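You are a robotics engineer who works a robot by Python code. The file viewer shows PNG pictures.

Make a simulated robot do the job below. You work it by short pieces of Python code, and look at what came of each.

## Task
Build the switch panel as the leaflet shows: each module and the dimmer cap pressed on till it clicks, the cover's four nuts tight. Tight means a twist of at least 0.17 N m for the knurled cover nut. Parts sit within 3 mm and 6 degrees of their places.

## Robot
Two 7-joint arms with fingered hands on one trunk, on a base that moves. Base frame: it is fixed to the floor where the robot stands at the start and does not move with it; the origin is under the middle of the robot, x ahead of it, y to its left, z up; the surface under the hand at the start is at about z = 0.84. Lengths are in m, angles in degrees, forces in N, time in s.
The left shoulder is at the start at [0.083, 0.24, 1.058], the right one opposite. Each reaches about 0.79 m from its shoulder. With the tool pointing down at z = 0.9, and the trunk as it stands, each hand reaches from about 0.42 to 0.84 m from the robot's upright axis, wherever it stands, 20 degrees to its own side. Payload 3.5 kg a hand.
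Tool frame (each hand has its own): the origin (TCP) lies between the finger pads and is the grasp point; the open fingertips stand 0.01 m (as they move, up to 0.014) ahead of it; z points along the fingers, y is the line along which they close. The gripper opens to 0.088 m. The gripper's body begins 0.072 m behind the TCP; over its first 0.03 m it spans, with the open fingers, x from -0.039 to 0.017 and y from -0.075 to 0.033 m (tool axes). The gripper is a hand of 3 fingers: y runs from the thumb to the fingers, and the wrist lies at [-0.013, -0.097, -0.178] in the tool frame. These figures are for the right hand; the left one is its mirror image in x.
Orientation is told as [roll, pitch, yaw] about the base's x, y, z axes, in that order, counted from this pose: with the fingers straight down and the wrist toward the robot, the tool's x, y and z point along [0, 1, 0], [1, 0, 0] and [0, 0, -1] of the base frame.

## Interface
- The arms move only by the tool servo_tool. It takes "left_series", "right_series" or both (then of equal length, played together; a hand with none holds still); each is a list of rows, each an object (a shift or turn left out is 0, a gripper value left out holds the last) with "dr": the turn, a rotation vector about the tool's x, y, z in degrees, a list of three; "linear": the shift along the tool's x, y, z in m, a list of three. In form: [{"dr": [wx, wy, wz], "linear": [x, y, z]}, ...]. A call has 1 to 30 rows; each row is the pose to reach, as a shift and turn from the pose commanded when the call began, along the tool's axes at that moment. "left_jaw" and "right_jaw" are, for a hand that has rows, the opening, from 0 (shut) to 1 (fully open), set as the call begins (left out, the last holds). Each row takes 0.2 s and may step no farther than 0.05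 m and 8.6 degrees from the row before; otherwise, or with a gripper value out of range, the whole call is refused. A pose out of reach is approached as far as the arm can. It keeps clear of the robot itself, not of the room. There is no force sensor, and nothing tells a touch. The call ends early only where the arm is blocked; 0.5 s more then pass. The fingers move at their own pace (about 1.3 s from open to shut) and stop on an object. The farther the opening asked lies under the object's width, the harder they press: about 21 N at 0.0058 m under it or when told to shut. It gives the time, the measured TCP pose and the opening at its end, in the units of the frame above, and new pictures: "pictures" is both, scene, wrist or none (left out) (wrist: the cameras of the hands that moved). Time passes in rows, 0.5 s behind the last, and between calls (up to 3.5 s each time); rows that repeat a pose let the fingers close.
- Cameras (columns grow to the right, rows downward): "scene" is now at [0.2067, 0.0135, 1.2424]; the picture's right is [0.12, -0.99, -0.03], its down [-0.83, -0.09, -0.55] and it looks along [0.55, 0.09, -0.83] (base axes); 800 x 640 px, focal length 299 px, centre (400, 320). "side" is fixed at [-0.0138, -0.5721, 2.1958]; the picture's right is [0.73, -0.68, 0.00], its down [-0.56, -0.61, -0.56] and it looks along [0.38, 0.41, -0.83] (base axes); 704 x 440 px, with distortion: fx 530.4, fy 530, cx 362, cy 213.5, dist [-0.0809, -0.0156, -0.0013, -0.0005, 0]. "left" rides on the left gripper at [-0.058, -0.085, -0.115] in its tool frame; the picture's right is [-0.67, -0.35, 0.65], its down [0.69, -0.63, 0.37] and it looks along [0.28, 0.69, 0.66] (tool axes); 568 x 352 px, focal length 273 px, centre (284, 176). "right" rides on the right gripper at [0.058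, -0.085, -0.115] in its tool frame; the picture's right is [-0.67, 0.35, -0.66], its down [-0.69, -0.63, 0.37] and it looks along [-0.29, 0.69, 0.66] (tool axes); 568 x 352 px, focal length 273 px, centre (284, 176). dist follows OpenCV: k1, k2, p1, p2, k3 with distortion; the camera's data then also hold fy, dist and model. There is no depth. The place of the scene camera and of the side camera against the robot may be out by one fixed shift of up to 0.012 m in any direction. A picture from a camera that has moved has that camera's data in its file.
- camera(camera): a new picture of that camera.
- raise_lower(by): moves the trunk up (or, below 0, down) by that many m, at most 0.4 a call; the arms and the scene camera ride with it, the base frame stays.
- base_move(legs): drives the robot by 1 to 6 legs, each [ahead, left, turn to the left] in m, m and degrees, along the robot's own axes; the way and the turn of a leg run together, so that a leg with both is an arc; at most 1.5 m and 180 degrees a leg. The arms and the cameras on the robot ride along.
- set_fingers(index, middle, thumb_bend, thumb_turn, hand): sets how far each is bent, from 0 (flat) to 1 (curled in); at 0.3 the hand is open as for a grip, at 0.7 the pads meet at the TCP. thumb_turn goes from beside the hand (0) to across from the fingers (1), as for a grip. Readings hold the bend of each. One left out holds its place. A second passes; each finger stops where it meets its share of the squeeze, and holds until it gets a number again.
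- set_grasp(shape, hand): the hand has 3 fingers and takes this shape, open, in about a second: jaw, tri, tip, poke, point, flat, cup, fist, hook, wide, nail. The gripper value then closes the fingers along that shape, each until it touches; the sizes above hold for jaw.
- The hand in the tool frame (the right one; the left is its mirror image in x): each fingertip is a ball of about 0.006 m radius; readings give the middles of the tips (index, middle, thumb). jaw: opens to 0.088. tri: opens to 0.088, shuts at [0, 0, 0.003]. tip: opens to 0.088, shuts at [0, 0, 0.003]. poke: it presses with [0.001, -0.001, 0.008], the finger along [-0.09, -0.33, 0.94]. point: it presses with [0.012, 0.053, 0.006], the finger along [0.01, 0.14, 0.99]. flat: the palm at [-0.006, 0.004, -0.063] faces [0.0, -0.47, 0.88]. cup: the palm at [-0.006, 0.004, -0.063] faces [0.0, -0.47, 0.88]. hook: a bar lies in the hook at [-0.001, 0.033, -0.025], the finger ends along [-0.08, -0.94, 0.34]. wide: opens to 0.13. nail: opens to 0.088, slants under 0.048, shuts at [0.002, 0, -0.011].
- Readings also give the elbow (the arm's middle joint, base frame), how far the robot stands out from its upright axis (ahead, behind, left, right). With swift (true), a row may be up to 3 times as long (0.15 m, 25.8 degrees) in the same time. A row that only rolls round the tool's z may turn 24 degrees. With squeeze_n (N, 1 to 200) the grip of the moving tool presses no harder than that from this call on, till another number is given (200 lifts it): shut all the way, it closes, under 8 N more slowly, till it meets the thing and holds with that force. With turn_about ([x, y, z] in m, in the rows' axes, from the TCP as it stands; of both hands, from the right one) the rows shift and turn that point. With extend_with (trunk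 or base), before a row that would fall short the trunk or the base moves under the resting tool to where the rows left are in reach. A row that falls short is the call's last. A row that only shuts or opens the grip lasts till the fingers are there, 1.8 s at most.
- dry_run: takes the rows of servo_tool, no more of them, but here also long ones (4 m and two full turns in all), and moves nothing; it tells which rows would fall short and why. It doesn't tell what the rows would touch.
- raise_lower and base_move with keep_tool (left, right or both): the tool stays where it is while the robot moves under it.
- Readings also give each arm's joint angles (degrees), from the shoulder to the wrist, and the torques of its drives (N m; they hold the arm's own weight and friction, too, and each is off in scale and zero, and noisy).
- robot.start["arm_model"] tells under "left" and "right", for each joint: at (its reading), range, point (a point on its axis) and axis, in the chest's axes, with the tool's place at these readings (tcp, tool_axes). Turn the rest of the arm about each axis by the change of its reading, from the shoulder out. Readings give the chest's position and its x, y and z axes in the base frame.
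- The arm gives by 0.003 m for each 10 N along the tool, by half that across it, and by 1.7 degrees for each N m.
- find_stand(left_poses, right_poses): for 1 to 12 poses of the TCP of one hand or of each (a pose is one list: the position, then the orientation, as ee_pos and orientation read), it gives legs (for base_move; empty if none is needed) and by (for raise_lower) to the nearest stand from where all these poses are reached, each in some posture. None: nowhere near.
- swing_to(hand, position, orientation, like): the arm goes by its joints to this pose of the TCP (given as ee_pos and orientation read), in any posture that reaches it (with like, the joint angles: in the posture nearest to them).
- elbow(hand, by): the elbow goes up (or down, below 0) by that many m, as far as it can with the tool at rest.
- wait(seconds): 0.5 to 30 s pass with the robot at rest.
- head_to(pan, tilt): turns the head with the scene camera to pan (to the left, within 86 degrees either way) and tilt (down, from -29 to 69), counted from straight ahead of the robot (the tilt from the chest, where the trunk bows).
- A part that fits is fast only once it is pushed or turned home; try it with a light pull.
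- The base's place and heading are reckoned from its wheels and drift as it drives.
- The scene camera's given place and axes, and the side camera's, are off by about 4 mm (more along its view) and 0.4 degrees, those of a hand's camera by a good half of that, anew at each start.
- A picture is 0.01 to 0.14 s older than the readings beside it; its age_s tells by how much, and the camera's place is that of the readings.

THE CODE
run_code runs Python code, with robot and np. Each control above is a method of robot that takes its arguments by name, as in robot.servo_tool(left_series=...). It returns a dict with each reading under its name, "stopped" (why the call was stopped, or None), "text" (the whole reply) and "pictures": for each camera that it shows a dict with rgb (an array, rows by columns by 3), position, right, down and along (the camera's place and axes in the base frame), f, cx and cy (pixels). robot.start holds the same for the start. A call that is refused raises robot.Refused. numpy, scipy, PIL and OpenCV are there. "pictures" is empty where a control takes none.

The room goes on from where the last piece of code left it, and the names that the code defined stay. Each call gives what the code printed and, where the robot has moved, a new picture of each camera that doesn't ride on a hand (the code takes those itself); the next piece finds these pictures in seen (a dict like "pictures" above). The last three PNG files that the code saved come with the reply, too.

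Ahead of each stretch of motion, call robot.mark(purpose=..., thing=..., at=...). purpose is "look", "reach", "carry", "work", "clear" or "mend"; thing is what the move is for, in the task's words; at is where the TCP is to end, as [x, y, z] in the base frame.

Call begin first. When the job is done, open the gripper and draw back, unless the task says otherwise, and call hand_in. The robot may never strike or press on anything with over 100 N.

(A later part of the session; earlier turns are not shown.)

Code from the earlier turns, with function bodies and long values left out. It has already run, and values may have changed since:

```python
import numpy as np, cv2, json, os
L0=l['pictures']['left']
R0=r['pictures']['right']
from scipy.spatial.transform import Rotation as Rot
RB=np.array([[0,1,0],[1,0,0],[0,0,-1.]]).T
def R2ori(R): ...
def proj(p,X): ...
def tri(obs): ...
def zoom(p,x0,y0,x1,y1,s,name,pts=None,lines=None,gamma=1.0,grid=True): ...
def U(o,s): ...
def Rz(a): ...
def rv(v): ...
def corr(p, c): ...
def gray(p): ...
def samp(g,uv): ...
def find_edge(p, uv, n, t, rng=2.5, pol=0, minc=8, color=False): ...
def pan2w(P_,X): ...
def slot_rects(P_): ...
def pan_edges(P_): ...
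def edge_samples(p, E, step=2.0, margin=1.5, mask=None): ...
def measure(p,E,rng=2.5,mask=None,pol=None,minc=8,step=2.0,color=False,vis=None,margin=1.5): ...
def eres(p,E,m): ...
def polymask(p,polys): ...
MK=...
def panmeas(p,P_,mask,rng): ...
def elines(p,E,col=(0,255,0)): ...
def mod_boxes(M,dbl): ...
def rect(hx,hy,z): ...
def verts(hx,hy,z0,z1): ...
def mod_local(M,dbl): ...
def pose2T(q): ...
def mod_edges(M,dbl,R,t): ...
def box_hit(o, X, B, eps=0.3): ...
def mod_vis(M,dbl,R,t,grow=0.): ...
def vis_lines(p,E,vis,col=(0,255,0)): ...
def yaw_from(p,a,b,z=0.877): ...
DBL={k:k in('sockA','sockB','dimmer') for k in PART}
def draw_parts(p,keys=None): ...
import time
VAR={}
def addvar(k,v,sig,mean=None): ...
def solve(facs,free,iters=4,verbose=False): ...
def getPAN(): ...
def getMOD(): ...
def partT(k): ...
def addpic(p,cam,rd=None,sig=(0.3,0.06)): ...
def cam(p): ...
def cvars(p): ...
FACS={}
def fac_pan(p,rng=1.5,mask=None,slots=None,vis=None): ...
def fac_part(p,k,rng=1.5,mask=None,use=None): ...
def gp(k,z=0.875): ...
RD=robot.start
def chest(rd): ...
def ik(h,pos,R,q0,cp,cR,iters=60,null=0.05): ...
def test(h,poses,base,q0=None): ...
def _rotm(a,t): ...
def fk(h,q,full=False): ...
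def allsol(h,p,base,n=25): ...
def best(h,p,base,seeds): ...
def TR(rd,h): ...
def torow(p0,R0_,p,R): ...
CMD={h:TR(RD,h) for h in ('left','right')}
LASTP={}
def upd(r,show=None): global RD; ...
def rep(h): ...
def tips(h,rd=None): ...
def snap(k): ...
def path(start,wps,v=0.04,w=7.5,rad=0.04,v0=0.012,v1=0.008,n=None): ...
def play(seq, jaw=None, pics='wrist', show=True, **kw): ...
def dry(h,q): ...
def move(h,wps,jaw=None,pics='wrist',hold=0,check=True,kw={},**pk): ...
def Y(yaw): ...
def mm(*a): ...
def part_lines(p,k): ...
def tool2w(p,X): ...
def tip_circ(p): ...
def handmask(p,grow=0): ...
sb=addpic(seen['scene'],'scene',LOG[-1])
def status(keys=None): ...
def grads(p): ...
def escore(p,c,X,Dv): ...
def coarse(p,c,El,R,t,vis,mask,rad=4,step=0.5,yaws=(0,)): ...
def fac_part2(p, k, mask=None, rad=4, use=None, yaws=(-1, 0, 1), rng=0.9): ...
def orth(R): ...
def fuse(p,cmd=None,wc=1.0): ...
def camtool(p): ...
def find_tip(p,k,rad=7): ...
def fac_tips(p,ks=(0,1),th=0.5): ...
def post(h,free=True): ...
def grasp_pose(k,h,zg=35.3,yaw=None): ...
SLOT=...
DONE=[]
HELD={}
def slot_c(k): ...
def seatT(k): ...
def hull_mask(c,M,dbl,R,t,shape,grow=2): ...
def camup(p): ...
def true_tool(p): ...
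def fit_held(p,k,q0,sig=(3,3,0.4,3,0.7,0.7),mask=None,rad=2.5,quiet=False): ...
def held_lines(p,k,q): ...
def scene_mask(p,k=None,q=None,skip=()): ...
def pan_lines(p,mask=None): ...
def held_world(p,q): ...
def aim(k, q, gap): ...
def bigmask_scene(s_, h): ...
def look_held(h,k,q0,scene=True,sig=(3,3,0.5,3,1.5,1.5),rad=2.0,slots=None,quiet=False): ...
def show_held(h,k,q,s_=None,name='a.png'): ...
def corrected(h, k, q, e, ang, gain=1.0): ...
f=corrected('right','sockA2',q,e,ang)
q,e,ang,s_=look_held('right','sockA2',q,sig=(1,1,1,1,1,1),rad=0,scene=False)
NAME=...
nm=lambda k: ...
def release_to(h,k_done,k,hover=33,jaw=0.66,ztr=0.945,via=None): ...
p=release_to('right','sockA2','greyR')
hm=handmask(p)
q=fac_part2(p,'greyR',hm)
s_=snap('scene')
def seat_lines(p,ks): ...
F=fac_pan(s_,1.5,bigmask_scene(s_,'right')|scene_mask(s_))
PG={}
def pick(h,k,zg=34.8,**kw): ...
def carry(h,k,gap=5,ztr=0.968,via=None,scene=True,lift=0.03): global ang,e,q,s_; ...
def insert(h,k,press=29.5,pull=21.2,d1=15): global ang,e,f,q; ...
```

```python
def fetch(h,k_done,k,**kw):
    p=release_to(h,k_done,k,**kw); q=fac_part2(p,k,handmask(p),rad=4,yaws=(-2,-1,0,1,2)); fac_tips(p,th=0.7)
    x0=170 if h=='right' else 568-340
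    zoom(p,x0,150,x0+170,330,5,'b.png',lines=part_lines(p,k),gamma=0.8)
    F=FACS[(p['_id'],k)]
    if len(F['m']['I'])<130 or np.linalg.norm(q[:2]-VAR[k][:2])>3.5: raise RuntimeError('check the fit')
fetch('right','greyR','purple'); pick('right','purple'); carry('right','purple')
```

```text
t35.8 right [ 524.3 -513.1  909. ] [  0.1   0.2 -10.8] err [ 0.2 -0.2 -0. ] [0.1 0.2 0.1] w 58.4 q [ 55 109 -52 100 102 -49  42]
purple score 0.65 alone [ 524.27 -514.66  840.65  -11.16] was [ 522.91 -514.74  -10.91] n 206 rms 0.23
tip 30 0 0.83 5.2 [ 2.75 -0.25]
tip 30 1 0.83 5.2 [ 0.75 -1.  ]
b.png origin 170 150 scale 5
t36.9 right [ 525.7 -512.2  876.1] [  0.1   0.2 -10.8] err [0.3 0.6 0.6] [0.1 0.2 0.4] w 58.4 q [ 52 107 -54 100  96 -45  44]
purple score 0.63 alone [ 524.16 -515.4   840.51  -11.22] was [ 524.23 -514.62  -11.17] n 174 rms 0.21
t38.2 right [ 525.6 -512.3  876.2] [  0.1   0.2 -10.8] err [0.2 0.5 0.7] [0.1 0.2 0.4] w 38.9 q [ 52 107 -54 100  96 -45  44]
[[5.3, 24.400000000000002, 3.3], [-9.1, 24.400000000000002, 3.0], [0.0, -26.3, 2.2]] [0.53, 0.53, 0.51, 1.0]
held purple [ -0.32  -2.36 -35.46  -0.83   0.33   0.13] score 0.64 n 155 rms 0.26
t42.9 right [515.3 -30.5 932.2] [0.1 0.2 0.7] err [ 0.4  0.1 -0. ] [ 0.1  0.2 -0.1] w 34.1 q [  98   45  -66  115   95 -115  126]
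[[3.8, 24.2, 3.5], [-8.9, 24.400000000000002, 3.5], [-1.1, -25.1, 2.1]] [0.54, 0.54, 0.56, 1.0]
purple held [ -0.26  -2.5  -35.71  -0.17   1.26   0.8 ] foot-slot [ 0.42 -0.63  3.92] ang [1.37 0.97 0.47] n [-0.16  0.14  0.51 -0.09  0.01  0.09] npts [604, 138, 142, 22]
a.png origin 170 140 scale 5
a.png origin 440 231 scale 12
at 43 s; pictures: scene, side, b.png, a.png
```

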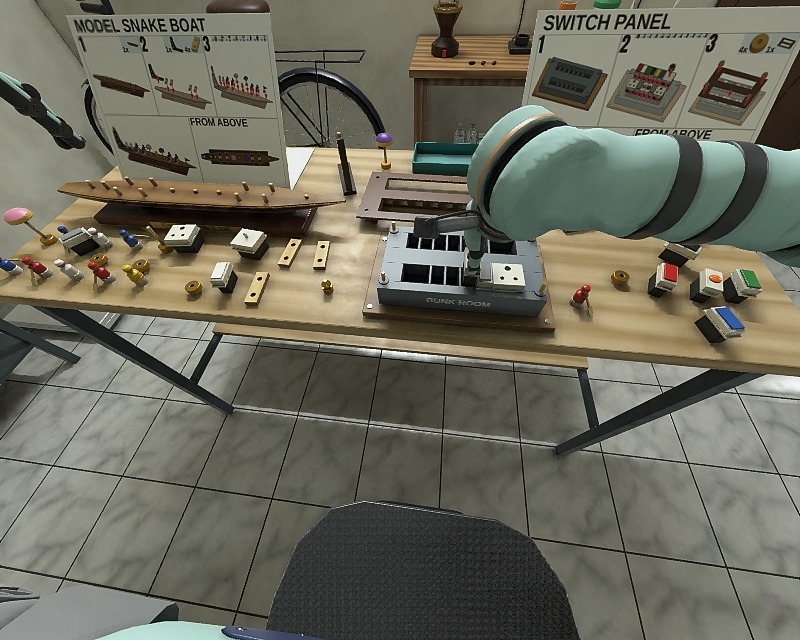

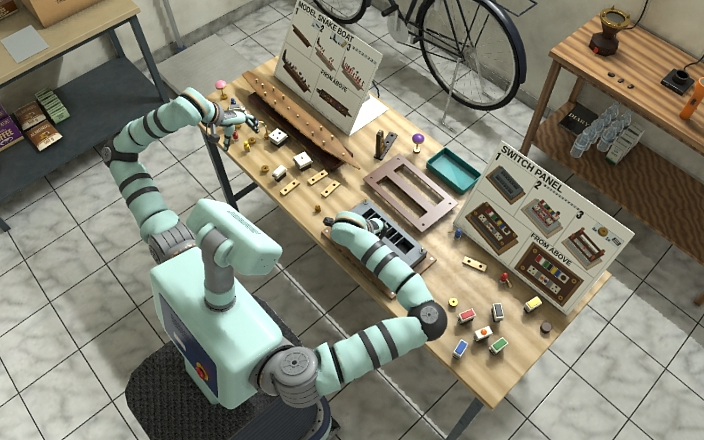

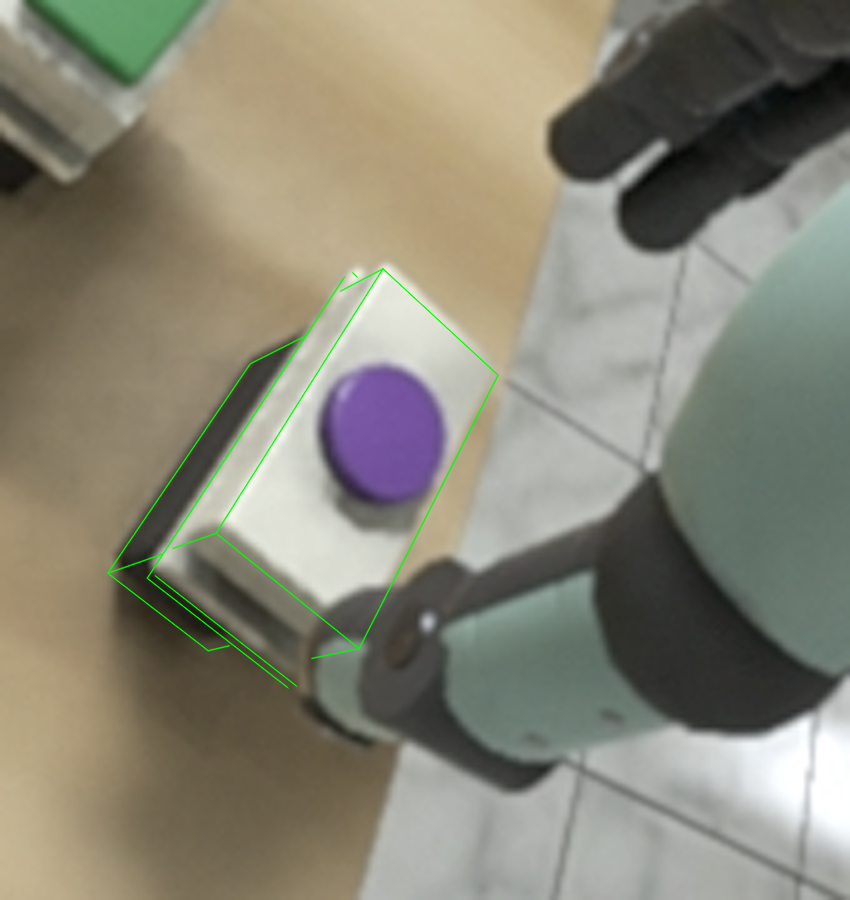

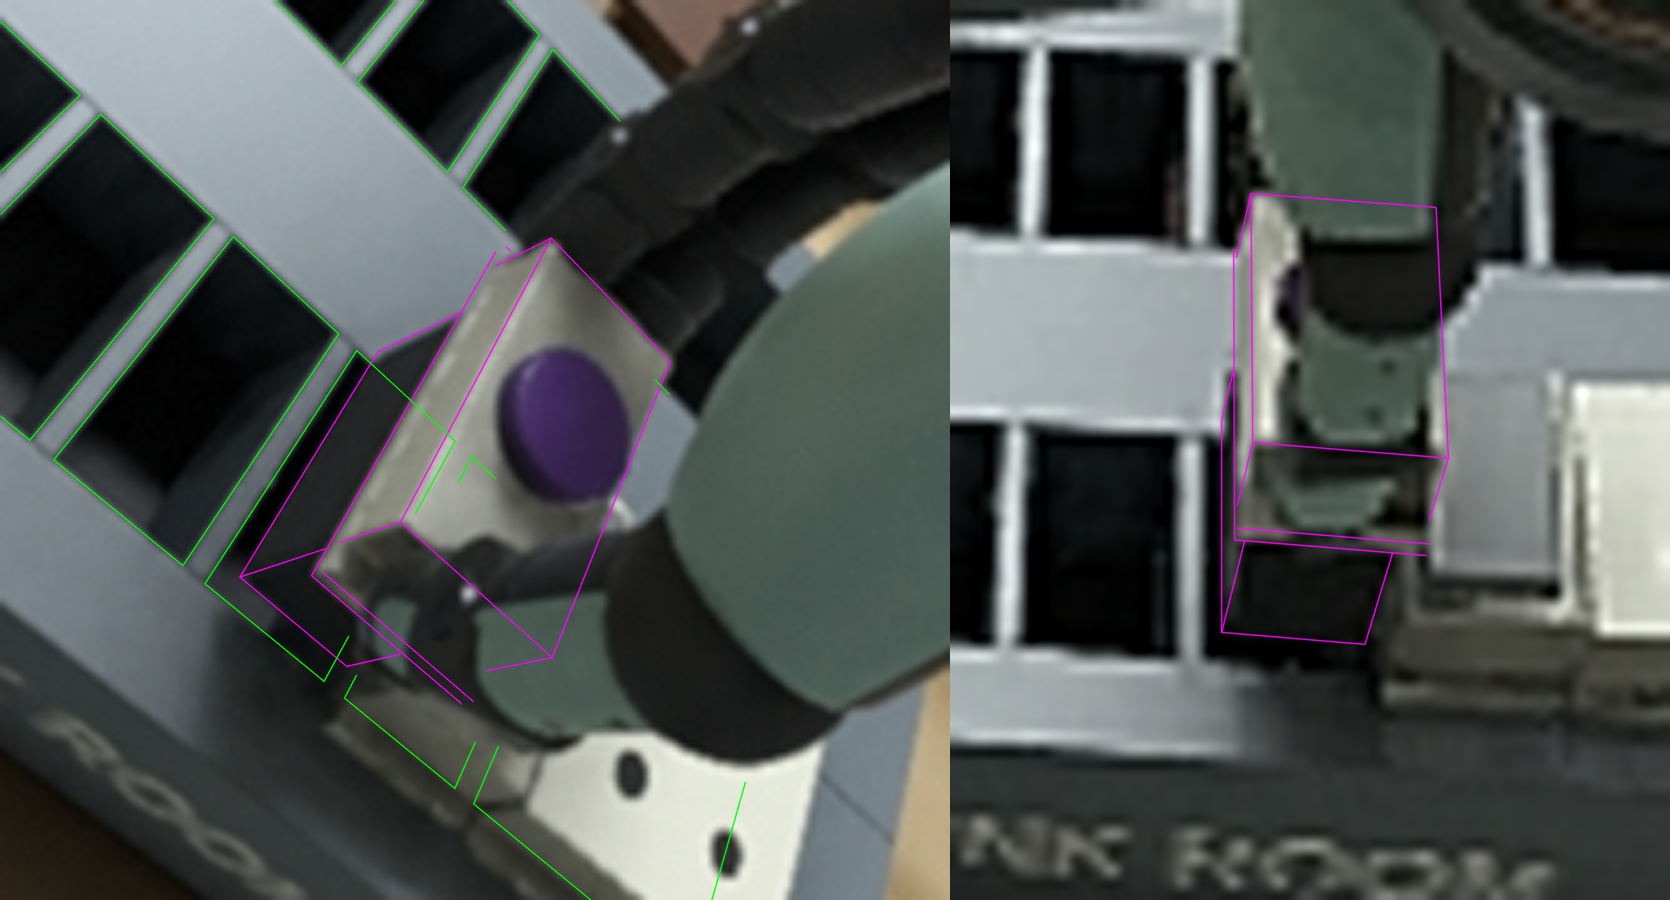

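```python
insert('right','purple')
```

```text
t44.4 right [515.3 -29.9 914.1] [-1.2 -0.6  0.1] err [ 1.3 -0.6  0.8] [-0.1  0.2 -0.2] w 34.1 q [  97   44  -68  115   92 -115  128]
purple held [ -0.18  -2.71 -35.71  -0.11   1.16   0.83] foot-slot [  0.9   -0.24 -13.77] ang [-0.01  0.13 -0.  ] n [-0.84  0.3   0.13 -0.01  0.    0.03] npts [558, 88]
t46.2 right [512.8 -30.3 905.4] [-1.2 -0.6  0.1] err [-1.2 -1.  -1.7] [-0.1  0.2 -0.2] w 33.1 q [  96   44  -69  116   91 -115  128]
[[6.4, 23.3, 2.8], [-8.9, 24.400000000000002, 3.5], [0.2, -25.0, 1.3]] [15.0, 2.42, 7.1, 0.42, -0.67, -0.26, 0.11]
purple held [ -0.15  -2.42 -35.58  -0.13   1.01   0.8 ] foot-slot [  0.89  -0.67 -23.39] ang [-0.11  0.14 -0.02] n [-0.91 -0.35  1.06 -0.01 -0.02  0.06] npts [570, 60]
a.png origin 170 140 scale 5
at 46 s; pictures: scene, side, a.png
```

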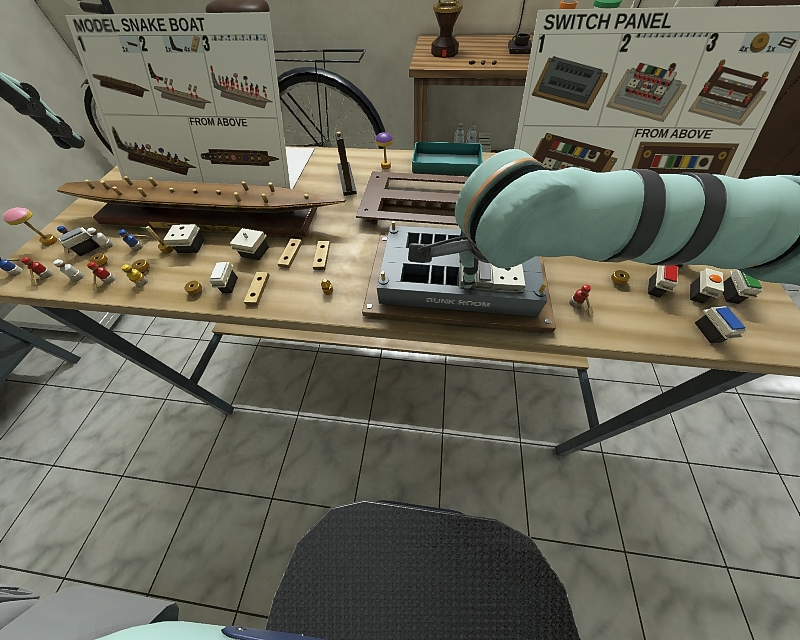

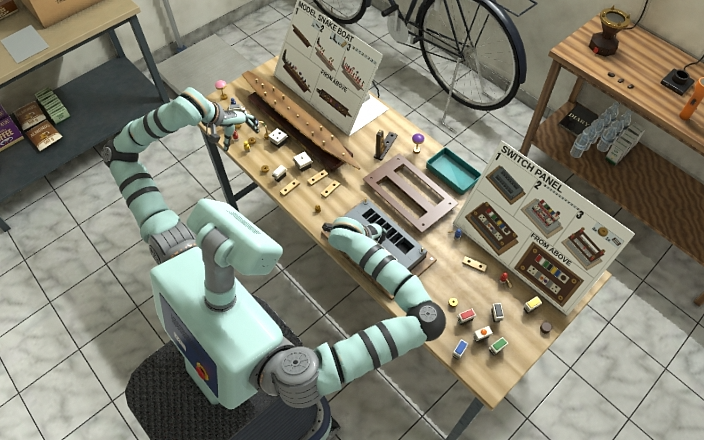

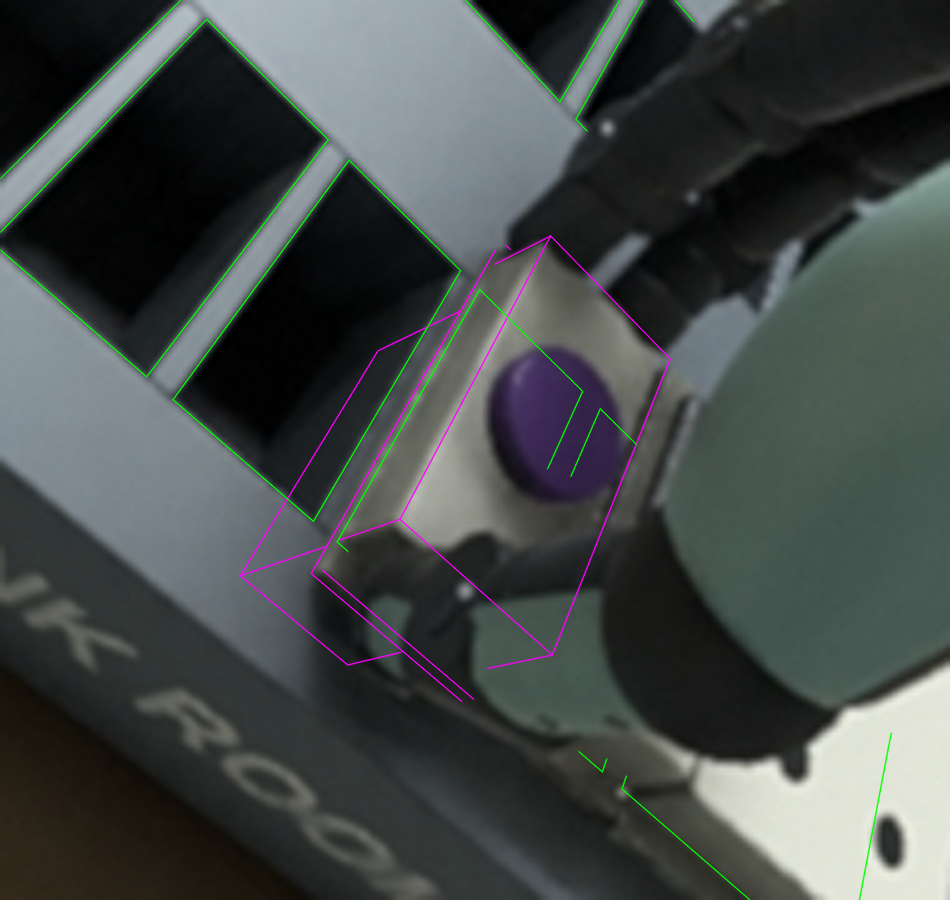

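```python
fetch('right','purple','orange'); pick('right','orange'); carry('right','orange')
```

```text
t51.4 right [ 560.3 -410.2  908.8] [  0.    0.1 -21.5] err [-0.7 -0.5 -0.2] [ 0.   0.1 -0.1] w 58.8 q [ 67  93 -52 108  86 -78  85]
orange score 0.69 alone [ 560.3  -411.83  840.27  -21.17] was [ 559.53 -411.25  -21.4 ] n 223 rms 0.20
tip 37 0 0.83 5.2 [1.   0.25]
tip 37 1 0.84 5.2 [1.5 0. ]
b.png origin 170 150 scale 5
t52.5 right [ 561.1 -409.6  876. ] [ -0.1   0.1 -21.5] err [-0.5  0.4  0.5] [-0.1  0.1 -0.3] w 58.8 q [ 63  92 -53 108  81 -74  86]
orange score 0.68 alone [ 560.42 -411.52  840.17  -21.19] was [ 560.15 -411.61  -21.17] n 194 rms 0.20
t53.8 right [ 561.2 -409.4  876.1] [ -0.1   0.  -21. ] err [-0.4  0.6  0.6] [-0.1  0.   0.2] w 38.3 q [ 63  92 -53 108  81 -74  85]
[[4.8, 22.700000000000003, 3.3], [-9.0, 22.599999999999998, 3.0], [0.4, -29.1, 2.3]] [0.54, 0.54, 0.52, 1.0]
held orange [ -2.6   -2.11 -35.02  -0.34   0.16   0.03] score 0.69 n 167 rms 0.20
t57.6 right [516.8  -6.3 931.8] [0.1 0.  0.5] err [-0.4  1.5  0. ] [0.1 0.  0.2] w 33.3 q [ 100   41  -68  112   95 -116  128]
[[4.0, 21.4, 2.4], [-9.0, 22.599999999999998, 3.0], [-0.4, -25.8, 3.2]] [0.55, 0.55, 0.55, 1.0]
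orange held [ -1.78  -1.87 -34.98  -1.16   0.95   0.84] foot-slot [1.53 1.72 4.63] ang [ 1.11  0.77 -0.7 ] n [-0.53 -0.43  0.29  0.06 -0.03  0.03] npts [416, 110, 99, 21]
a.png origin 170 140 scale 5
a.png origin 423 228 scale 12
at 58 s; pictures: scene, side, b.png, a.png
```

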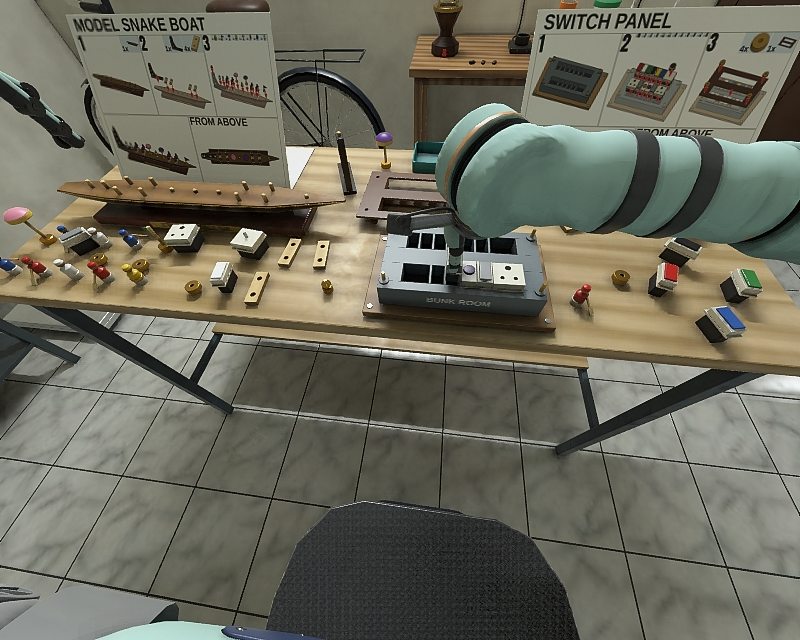

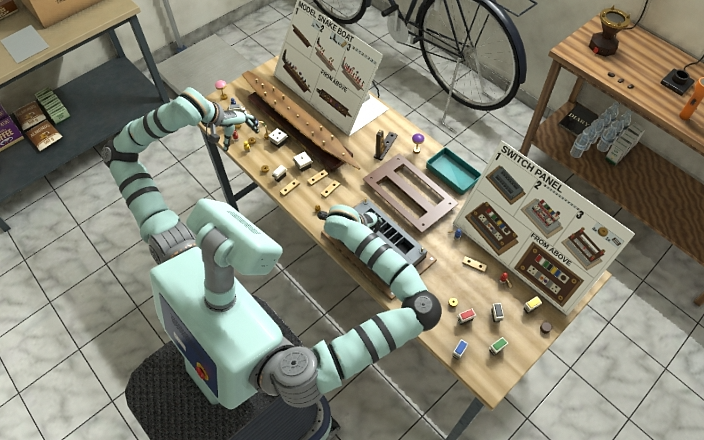

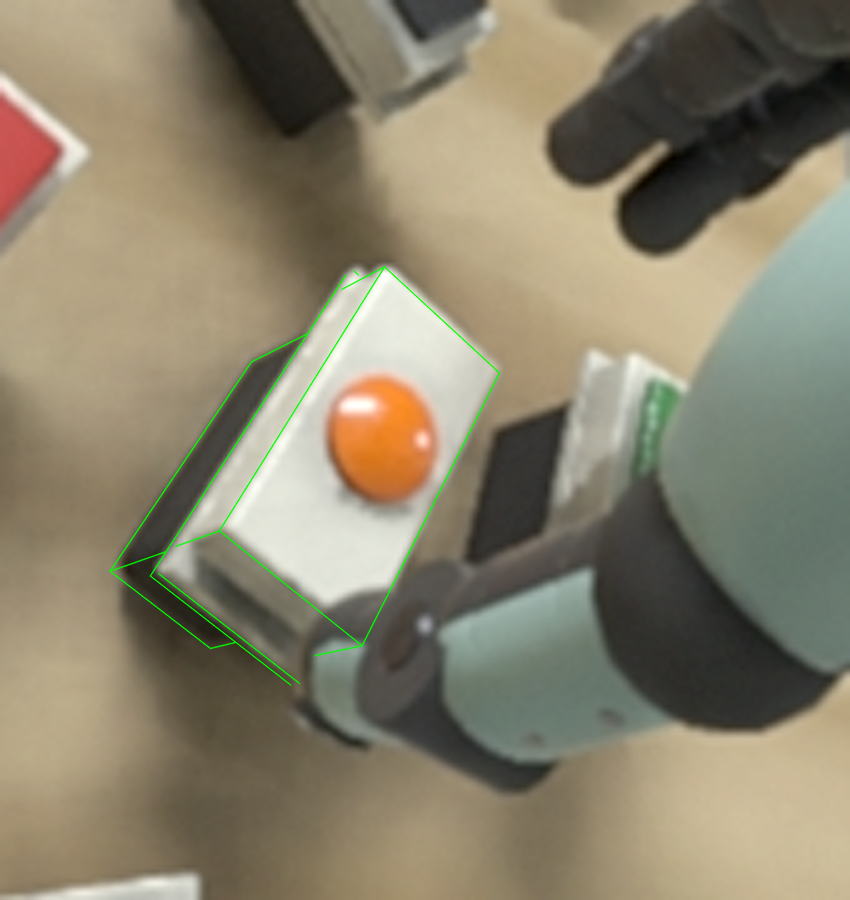

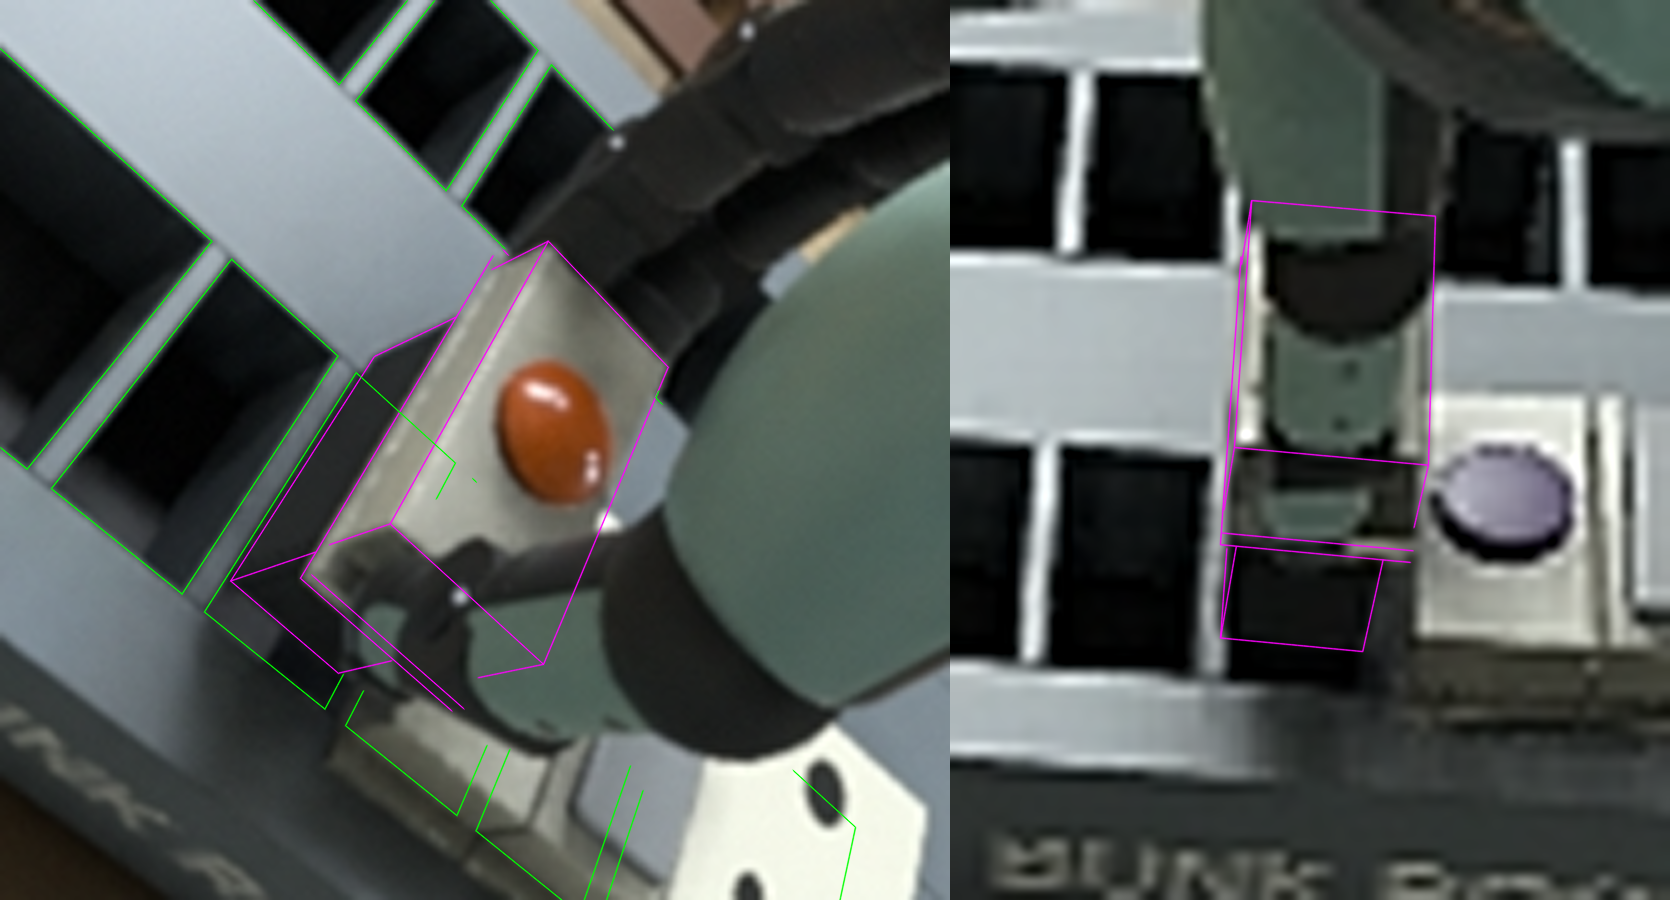

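```python
insert('right','orange')
```

```text
t59.1 right [514.8  -6.8 912.9] [-0.8 -0.6  0.9] err [-0.5  2.2  0.8] [ 0.1  0.  -0.1] w 33.2 q [  98   40  -69  112   92 -115  128]
orange held [ -1.73  -1.94 -35.    -1.     1.17   0.93] foot-slot [  0.53  -0.39 -14.43] ang [ 0.4   0.19 -0.04] n [-0.14 -0.09  0.88  0.03  0.04  0.03] npts [396, 85]
t60.8 right [515.4  -7.3 903.2] [-0.9 -0.4  0.9] err [ 0.1  1.7 -2.7] [-0.   0.2 -0.1] w 33.0 q [  97   40  -70  113   91 -115  128]
[[4.0, 21.4, 2.4], [-9.1, 22.0, 3.6], [-0.4, -25.8, 3.2]] [13.53, 3.76, 6.34, 0.34, -0.56, -0.53, 0.07]
orange held [ -1.73  -1.78 -35.06  -0.99   1.08   0.92] foot-slot [  0.39  -0.11 -23.84] ang [ 0.27  0.41 -0.04] n [-0.56  0.18  0.25  0.06 -0.02  0.03] npts [400, 24]
a.png origin 170 140 scale 5
at 61 s; pictures: scene, side, a.png
```

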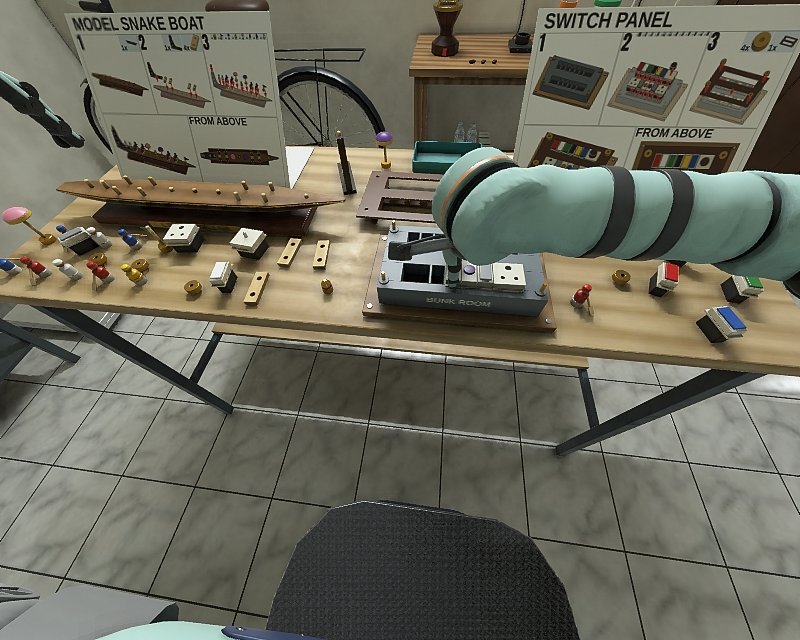

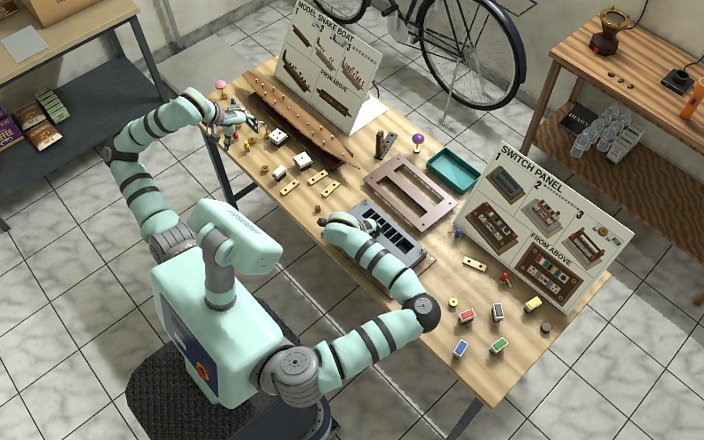

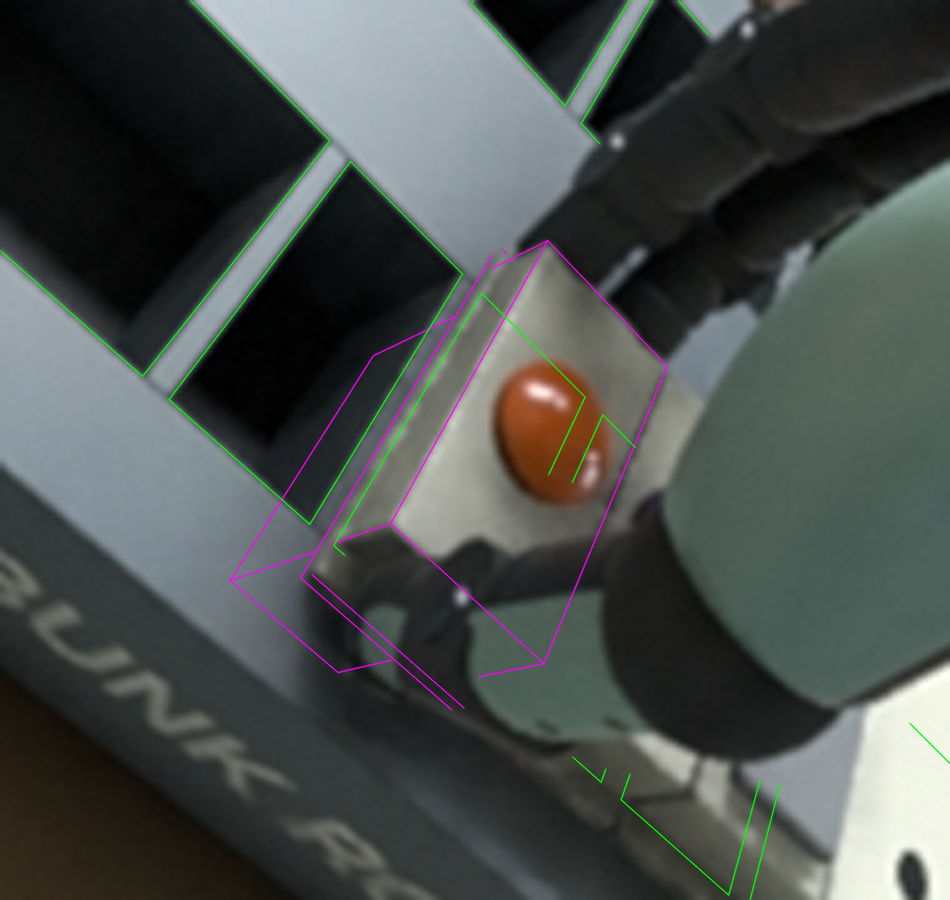

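```python
addvar('box',[72.,125.],[3,3])
def box_edges():
    hx,hy=VAR['box']; return pan2w(getPAN(),np.array(rect(hx,hy,0),float))
def stud_mask(p):
    c=cam(p); m=np.zeros(p['_g'].shape,np.uint8); P_=getPAN()
    for a in(-1,1):
        for b in(-1,1):
            X=pan2w(P_,[(a*57+u,b*116+v,z) for u in(-10,10) for v in(-10,10) for z in(0,4)]+[(a*57+u,b*116+v,20) for u in(-3,3) for v in(-3,3)])
            if ((X-c['position'])@c['along']).min()>0.02: cv2.fillConvexPoly(m,cv2.convexHull(np.round(proj(c,X)).astype(np.int32)),1)
    return m
def front(X,c): return (X-c['position'])@c['along']>0.03
def sub_edges(E,n):
    return np.array([(a+(b-a)*i/n,a+(b-a)*(i+1)/n) for a,b in E for i in range(n)])
def fac_box(p,rng,mask):
    m=measure(cam(p),sub_edges(box_edges(),6),rng,(stud_mask(p)|mask),minc=8,color=True,vis=front,step=3)
    F=dict(vars=cvars(p)+['pan','box'],f=lambda: eres(cam(p),sub_edges(box_edges(),6),m),sig=0.9,m=m,p=p); FACS[(p['_id'],'box')]=F; return F
def seatT(k):
    d=VAR.get('seat_'+k,np.zeros(3)); return Rz(VAR['pan'][3]+d[2]),slot_c(k)+[d[0],d[1],-VAR['mod'][2]]
def fac_seat(p,k,rng,mask):
    if 'seat_'+k not in VAR: addvar('seat_'+k,np.zeros(3),[0.4,0.4,0.6])
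    M=getMOD(); R,t=seatT(k); i=SLOT[k]; used={SLOT[j] for j in DONE}|set(SKIP)
    use=[13,15]+([14] if (i-1 not in used or i in(0,7)) else [])+([12] if (i+1 not in used or i in(6,12)) else [])
    m=measure(cam(p),mod_edges(M,DBL[k],R,t),rng,mask,minc=10,color=True,vis=front,step=2); m={a:v[np.isin(m['I'],use)] for a,v in m.items()}
    F=dict(vars=cvars(p)+['pan','pand','mod','seat_'+k],f=lambda: eres(cam(p),mod_edges(getMOD(),DBL[k],*seatT(k)),m),sig=1.2,m=m,p=p); FACS[(p['_id'],'seat_'+k)]=F; return F
SKIP=[]
for p_,mk in ((sb,np.zeros((640,800),np.uint8)),(R0,MK[id(R0)]),(L0,np.zeros((352,568),np.uint8))):
    for r_ in (3,1.2):
        F=fac_box(p_,r_,mk); solve([F],['box']); 
    print(VAR['box'],len(F['m']['I']),np.std(F['f']()))
_fac_pan0=fac_pan
def localize(p,mk,mk0,slots=None,rngs=(2.5,1.2)):
    nk='n%d'%p['_id']
    for r_ in rngs:
        Fs=[fac_pan(p,r_,mk,slots),fac_box(p,min(r_,1.5),mk)]+([fac_seat(p,j,1.2,mk0) for j in DONE] if r_<2 else [])
        solve(Fs,[nk])
    return Fs
def look_held(h,k,q0,scene=True,sig=(3,3,0.5,3,1.5,1.5),rad=2.0,slots=None,quiet=False):
    p=LASTP[h]; M=getMOD(); q=fit_held(p,k,q0,sig,rad=rad,quiet=True); mk=scene_mask(p,k,q); nk='n%d'%p['_id']; SKIP[:]=[SLOT[k]]
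    Fs=localize(p,mk,scene_mask(p,k,q,skip=DONE),slots); F=Fs[0]
    addvar('held',q,sig,q0); c=camup(p); R,t=pose2T(q); hm=handmask(p)
    def occl(X,c_):
        ok=np.ones(len(X),bool)
        for j in DONE:
            Rj,tj=seatT(j); ok&=~box_hit((c_['position']*1000-tj)@Rj,(X*1000-tj)@Rj,mod_boxes(M,DBL[j]))
        return ok
    Rt,tt=true_tool(p); vv=mod_vis(M,DBL[k],R,t)
    m=measure(c,mod_edges(M,DBL[k],R,t),1.0,hm,minc=4,color=True,vis=lambda X,c_: vv(X,c_)&occl(X@Rt.T+tt/1000,cam(p))&((X@Rt.T+tt/1000)[:,2]>VAR['pan'][2]/1000),step=1.5); m={a:v[m['I']<20] for a,v in m.items()}
    npts=[len(F['m']['I']),len(Fs[1]['m']['I']),sum(len(x['m']['I']) for x in Fs[2:]),len(m['I'])]
    Fs=Fs+[dict(vars=['held'],f=lambda: eres(camup(p),mod_edges(M,DBL[k],*pose2T(VAR['held'])),m),sig=1.0)]; fr=[nk,'held']; s_=None
    if scene:
        s_=snap('scene'); bm=bigmask_scene(s_,h); Rw,tw=held_world(p,q); b2=bm|hull_mask(cam(s_),M,DBL[k],Rw,tw,bm.shape,1)
        F2=localize(s_,b2|scene_mask(s_),b2,rngs=(1.2,)); v2=mod_vis(M,DBL[k],Rw,tw)
        m2=measure(cam(s_),mod_edges(M,DBL[k],Rw,tw),0.9,bm,minc=8,color=True,vis=lambda X,c_: v2(X,c_)&occl(X,c_)&(X[:,2]>VAR['pan'][2]/1000),step=1.2,margin=1.2); m2={a:v[m2['I']<16] for a,v in m2.items()}
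        Fs+=F2+[dict(vars=['held',nk,'n%d'%s_['_id']],f=lambda: eres(cam(s_),mod_edges(M,DBL[k],*held_world(p,VAR['held'])),m2),sig=0.7)]; fr.append('n%d'%s_['_id']); npts.append(len(m2['I']))
    solve(Fs,fr); q=VAR['held'].copy(); del VAR['held']; SKIP[:]=[]
    Rw,tw=held_world(p,q); e=tw-slot_c(k); ang=np.degrees(Rot.from_matrix(Rw@Rz(VAR['pan'][3]).T).as_rotvec())
    print(k,'held',q.round(2),'foot-slot',e.round(2),'ang',ang.round(2),'n',VAR[nk].round(2),'npts',npts)
    return q,e,ang,s_
def pan_lines(p,mask=None):
    c=cam(p); v=(lambda X,c: (samp(mask.astype(float),proj(c,X))<0.5)&front(X,c)) if mask is not None else front
    L=vis_lines(c,np.concatenate([pan_edges(getPAN())[[i for i in range(52) if i//4 not in [SLOT[j] for j in DONE]]],sub_edges(box_edges(),6)]),v)
    for j in DONE: L+=vis_lines(c,mod_edges(getMOD(),DBL[j],*seatT(j))[12:16],v,(0,200,255))
    return L
BIAS={'right':np.array([0.4,0.4,0,-0.3,0.7,0.6]),'left':np.array([0.4,-0.4,0,0.3,-0.7,0.6])}
def carry(h,k,gap=5.5,ztr=0.968,via=None,scene=True,lift=0.03):
    global q,e,ang,s_
    a=aim(k,HELD[h]+BIAS[h],gap); c=CMD[h]
    robot.mark(purpose='carry',thing=nm(k),at=list(a[0]-[0,0,0.028]))
    move(h,[(np.r_[c[0][:2],ztr],c[1])]+(via or [])+[(np.r_[a[0][:2],ztr],a[1]),a],v=0.042,rad=lift,v1=0.005)
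    p=post(h); print(tips(h).tolist(),RD[h+'_bend'])
    q,e,ang,s_=look_held(h,k,HELD[h],scene=scene); HELD[h]=q; show_held(h,k,q,s_)
t0=time.time(); sd=solve(list(FACS.values()),list(VAR),iters=2); print(time.time()-t0); status(['cal_right','cal_scene','pan','pand','box','mod','zt'])
fetch('right','orange','blue'); pick('right','blue'); carry('right','blue')
```

```text
[ 71.7633 124.6168] 115 0.24949134643253562
[ 72.3471 124.7735] 100 0.19328835045052511
[ 72.0253 124.9398] 25 0.10369119838503445
1.731020450592041
cal_right [-1.63  3.87  0.77  0.12  0.33  0.16] [0.23 0.25 0.9  0.05 0.04 0.04]
cal_scene [-8.57  9.96 -4.8   0.07 -0.22 -0.11] [0.54 0.53 0.77 0.05 0.05 0.05]
pan [551.31 -21.43 892.25   0.07] [0.71 0.39 0.69 0.05]
pand [37.13 38.59 22.96  3.42] [0.04 0.05 0.03 0.01]
box [ 72.25 124.71] [0.16 0.21]
mod [36.65 17.71 23.49 49.61  1.98 42.29 22.35 35.96] [0.12 0.1  0.1  0.15 1.5  0.1  0.07 0.1 ]
zt [841.12] [0.74]
t65.4 right [ 485.2 -396.2  910.4] [ 0.1 -0.2 11.9] err [ 0.3 -0.2  1. ] [ 0.1 -0.2 -0.1] w 59.5 q [ 52 114 -47 119 104 -43  32]
blue score 0.58 alone [ 484.04 -398.41  840.92   12.33] was [ 484.53 -398.08   12.01] n 181 rms 0.23
tip 44 0 0.82 5.0 [ 0.5  -0.25]
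tip 44 1 0.8 5.2 [0.25 0.  ]
b.png origin 170 150 scale 5
t66.7 right [ 484.4 -395.1  877. ] [ 0.3  0.  12.6] err [0.1 1.1 1.1] [0.3 0.1 0.3] w 59.5 q [ 49 111 -49 119  96 -38  34]
blue score 0.60 alone [ 486.08 -398.4   838.71   12.63] was [ 483.93 -398.37   12.32] n 183 rms 0.23
t68.5 right [ 485.5 -396.2  876.6] [ 0.2  0.  12.6] err [1.2 0.  0.7] [0.2 0.  0.3] w 33.2 q [ 49 111 -49 119  96 -38  34]
[[5.1000000000000005, 21.8, 2.7], [-8.8, 23.5, 3.5], [0.1, -27.3, 2.6]] [0.56, 0.55, 0.55, 1.0]
held blue [ -2.55  -1.84 -36.03  -0.79   0.19   0.22] score 0.61 n 159 rms 0.31
t72.6 right [591.4 -55.2 934.6] [-0.9 -0.9  1.1] err [ 1.3 -1.4  0.8] [ 0.  -0.1 -0.1] w 31.8 q [  94   45  -62  101   88 -107  106]
[[4.0, 20.6, 2.4], [-10.6, 20.8, 2.5], [1.5, -28.400000000000002, 2.6]] [0.56, 0.56, 0.55, 1.0]
blue held [ -3.15  -1.03 -36.33  -3.57   1.52   0.79] foot-slot [ 0.12 -0.71  5.43] ang [ 0.66 -0.13 -2.49] n [ 0.28 -0.19  0.17 -0.04 -0.02 -0.04] npts [652, 99, 121, 165, 39]
a.png origin 170 140 scale 5
a.png origin 454 198 scale 12
at 73 s; pictures: scene, side, b.png, a.png
```

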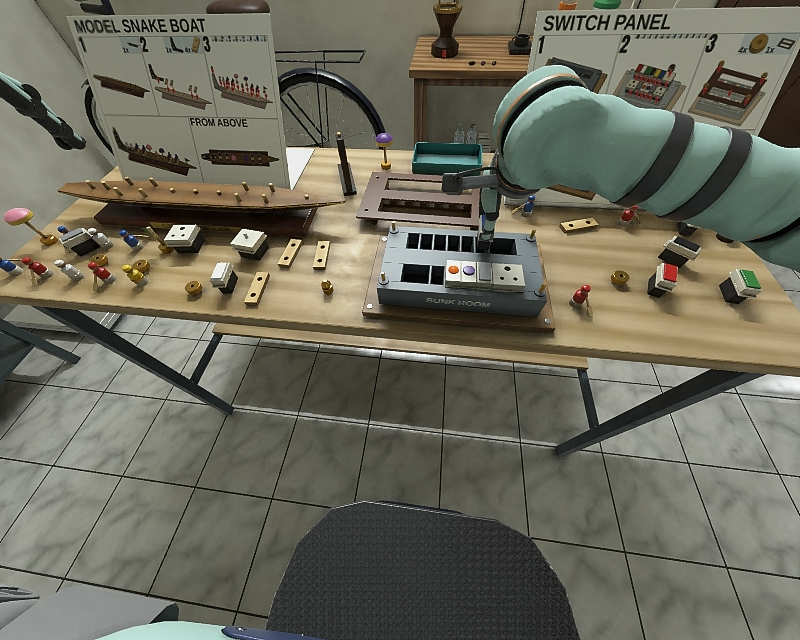

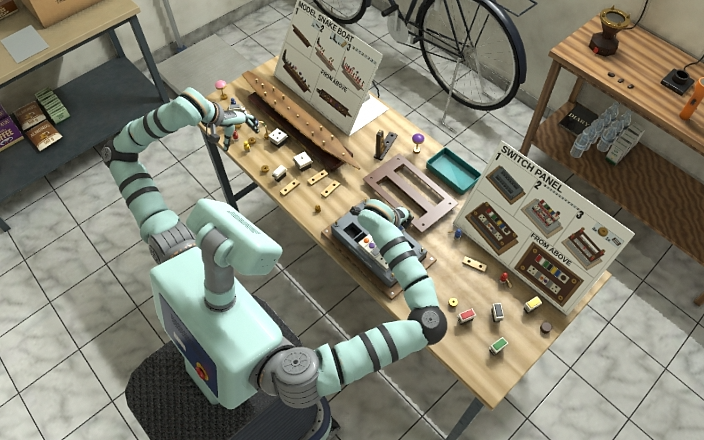

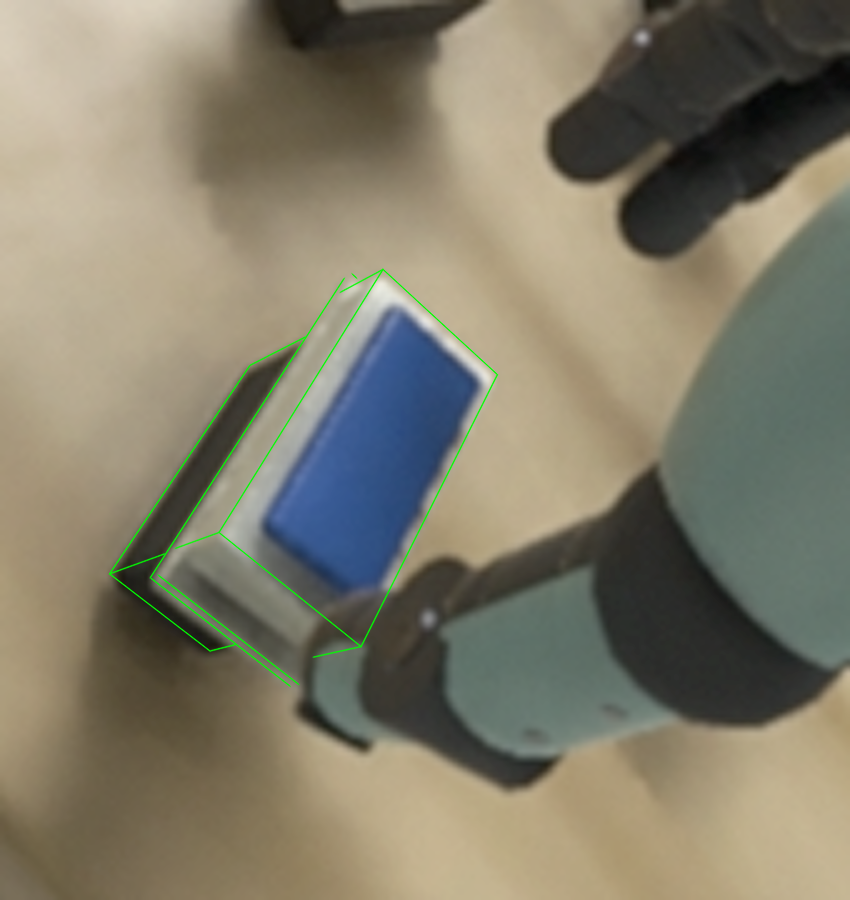

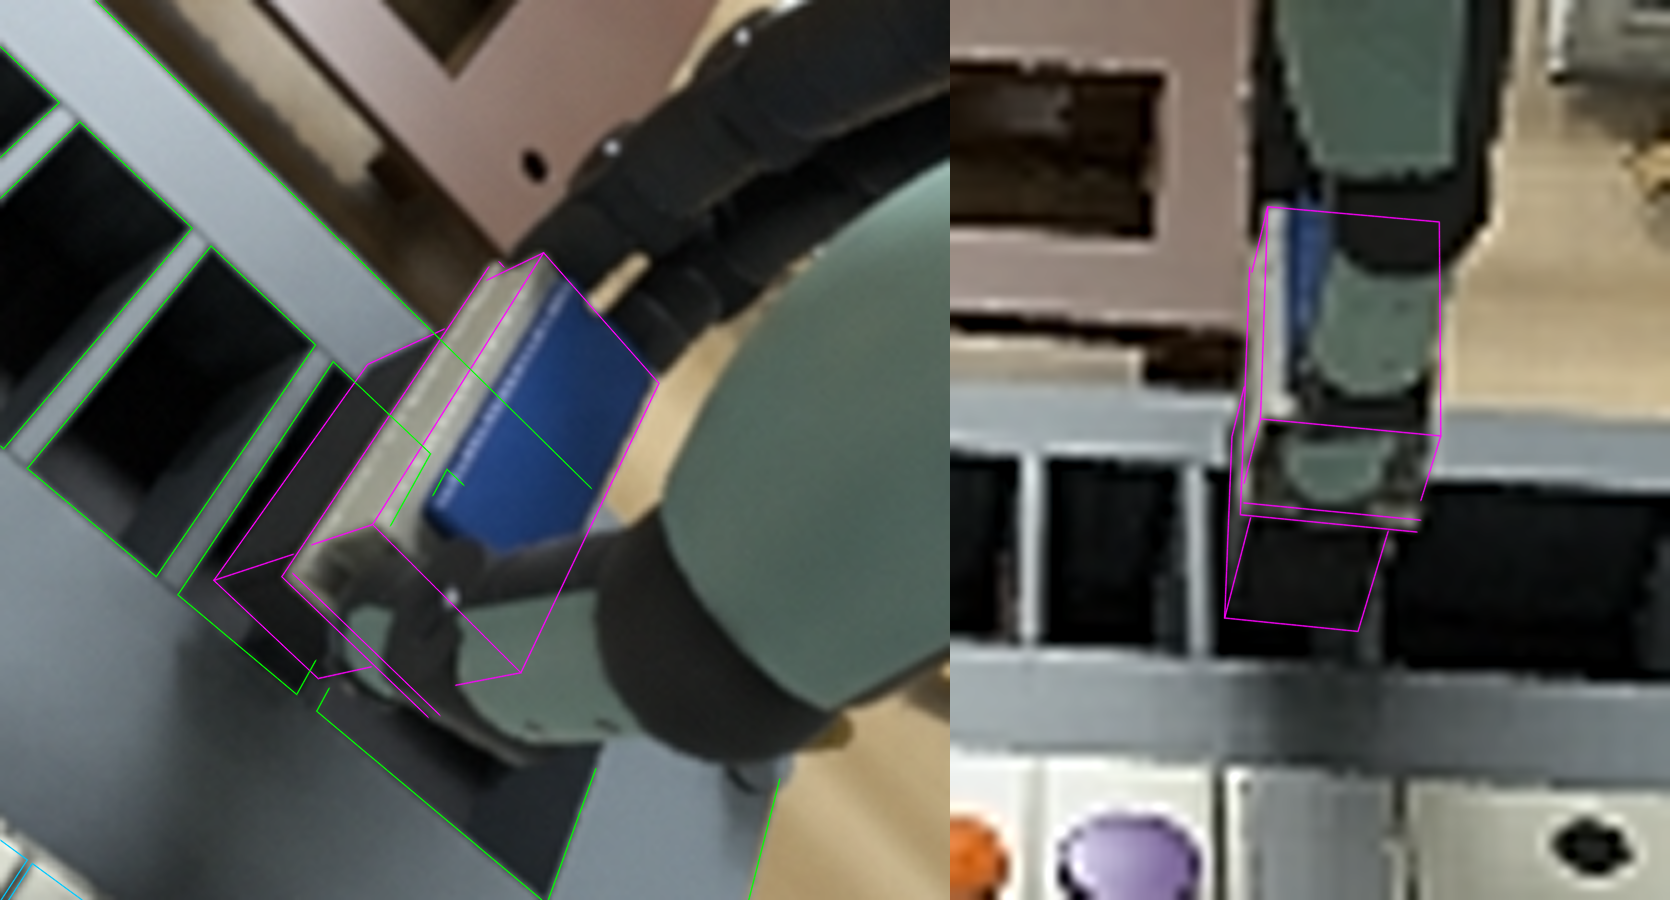

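```python
insert('right','blue')
```

```text
t74.1 right [591.3 -53.1 915. ] [-1.5 -0.9  3.4] err [ 1.4 -0.5  1.7] [-0.1 -0.2 -0.3] w 31.8 q [  92   44  -63  101   84 -104  104]
blue held [ -3.01  -1.69 -36.05  -2.86   1.6    1.03] foot-slot [  0.57  -0.47 -13.44] ang [0.1  0.09 0.41] n [-0.09 -0.64  0.17 -0.14  0.01 -0.05] npts [634, 88, 79, 90]
t75.7 right [589.7 -53.  905.6] [-1.6 -0.5  3.6] err [-0.2 -0.4 -1.5] [-0.2  0.2 -0.1] w 31.7 q [  91   44  -63  101   83 -103  103]
[[4.2, 22.1, 3.0], [-10.200000000000001, 22.4, 4.2], [-1.3, -27.3, 2.1]] [15.92, 3.59, 7.3, 1.21, -0.65, -0.11, 0.06]
blue held [ -3.03  -1.75 -36.12  -2.71   1.4    1.04] foot-slot [  0.1   -0.34 -23.39] ang [-0.2   0.35  0.87] n [-0.32 -0.26  0.45  0.11  0.04 -0.01] npts [709, 91, 167, 61]
a.png origin 170 140 scale 5
at 76 s; pictures: scene, side, a.png
```

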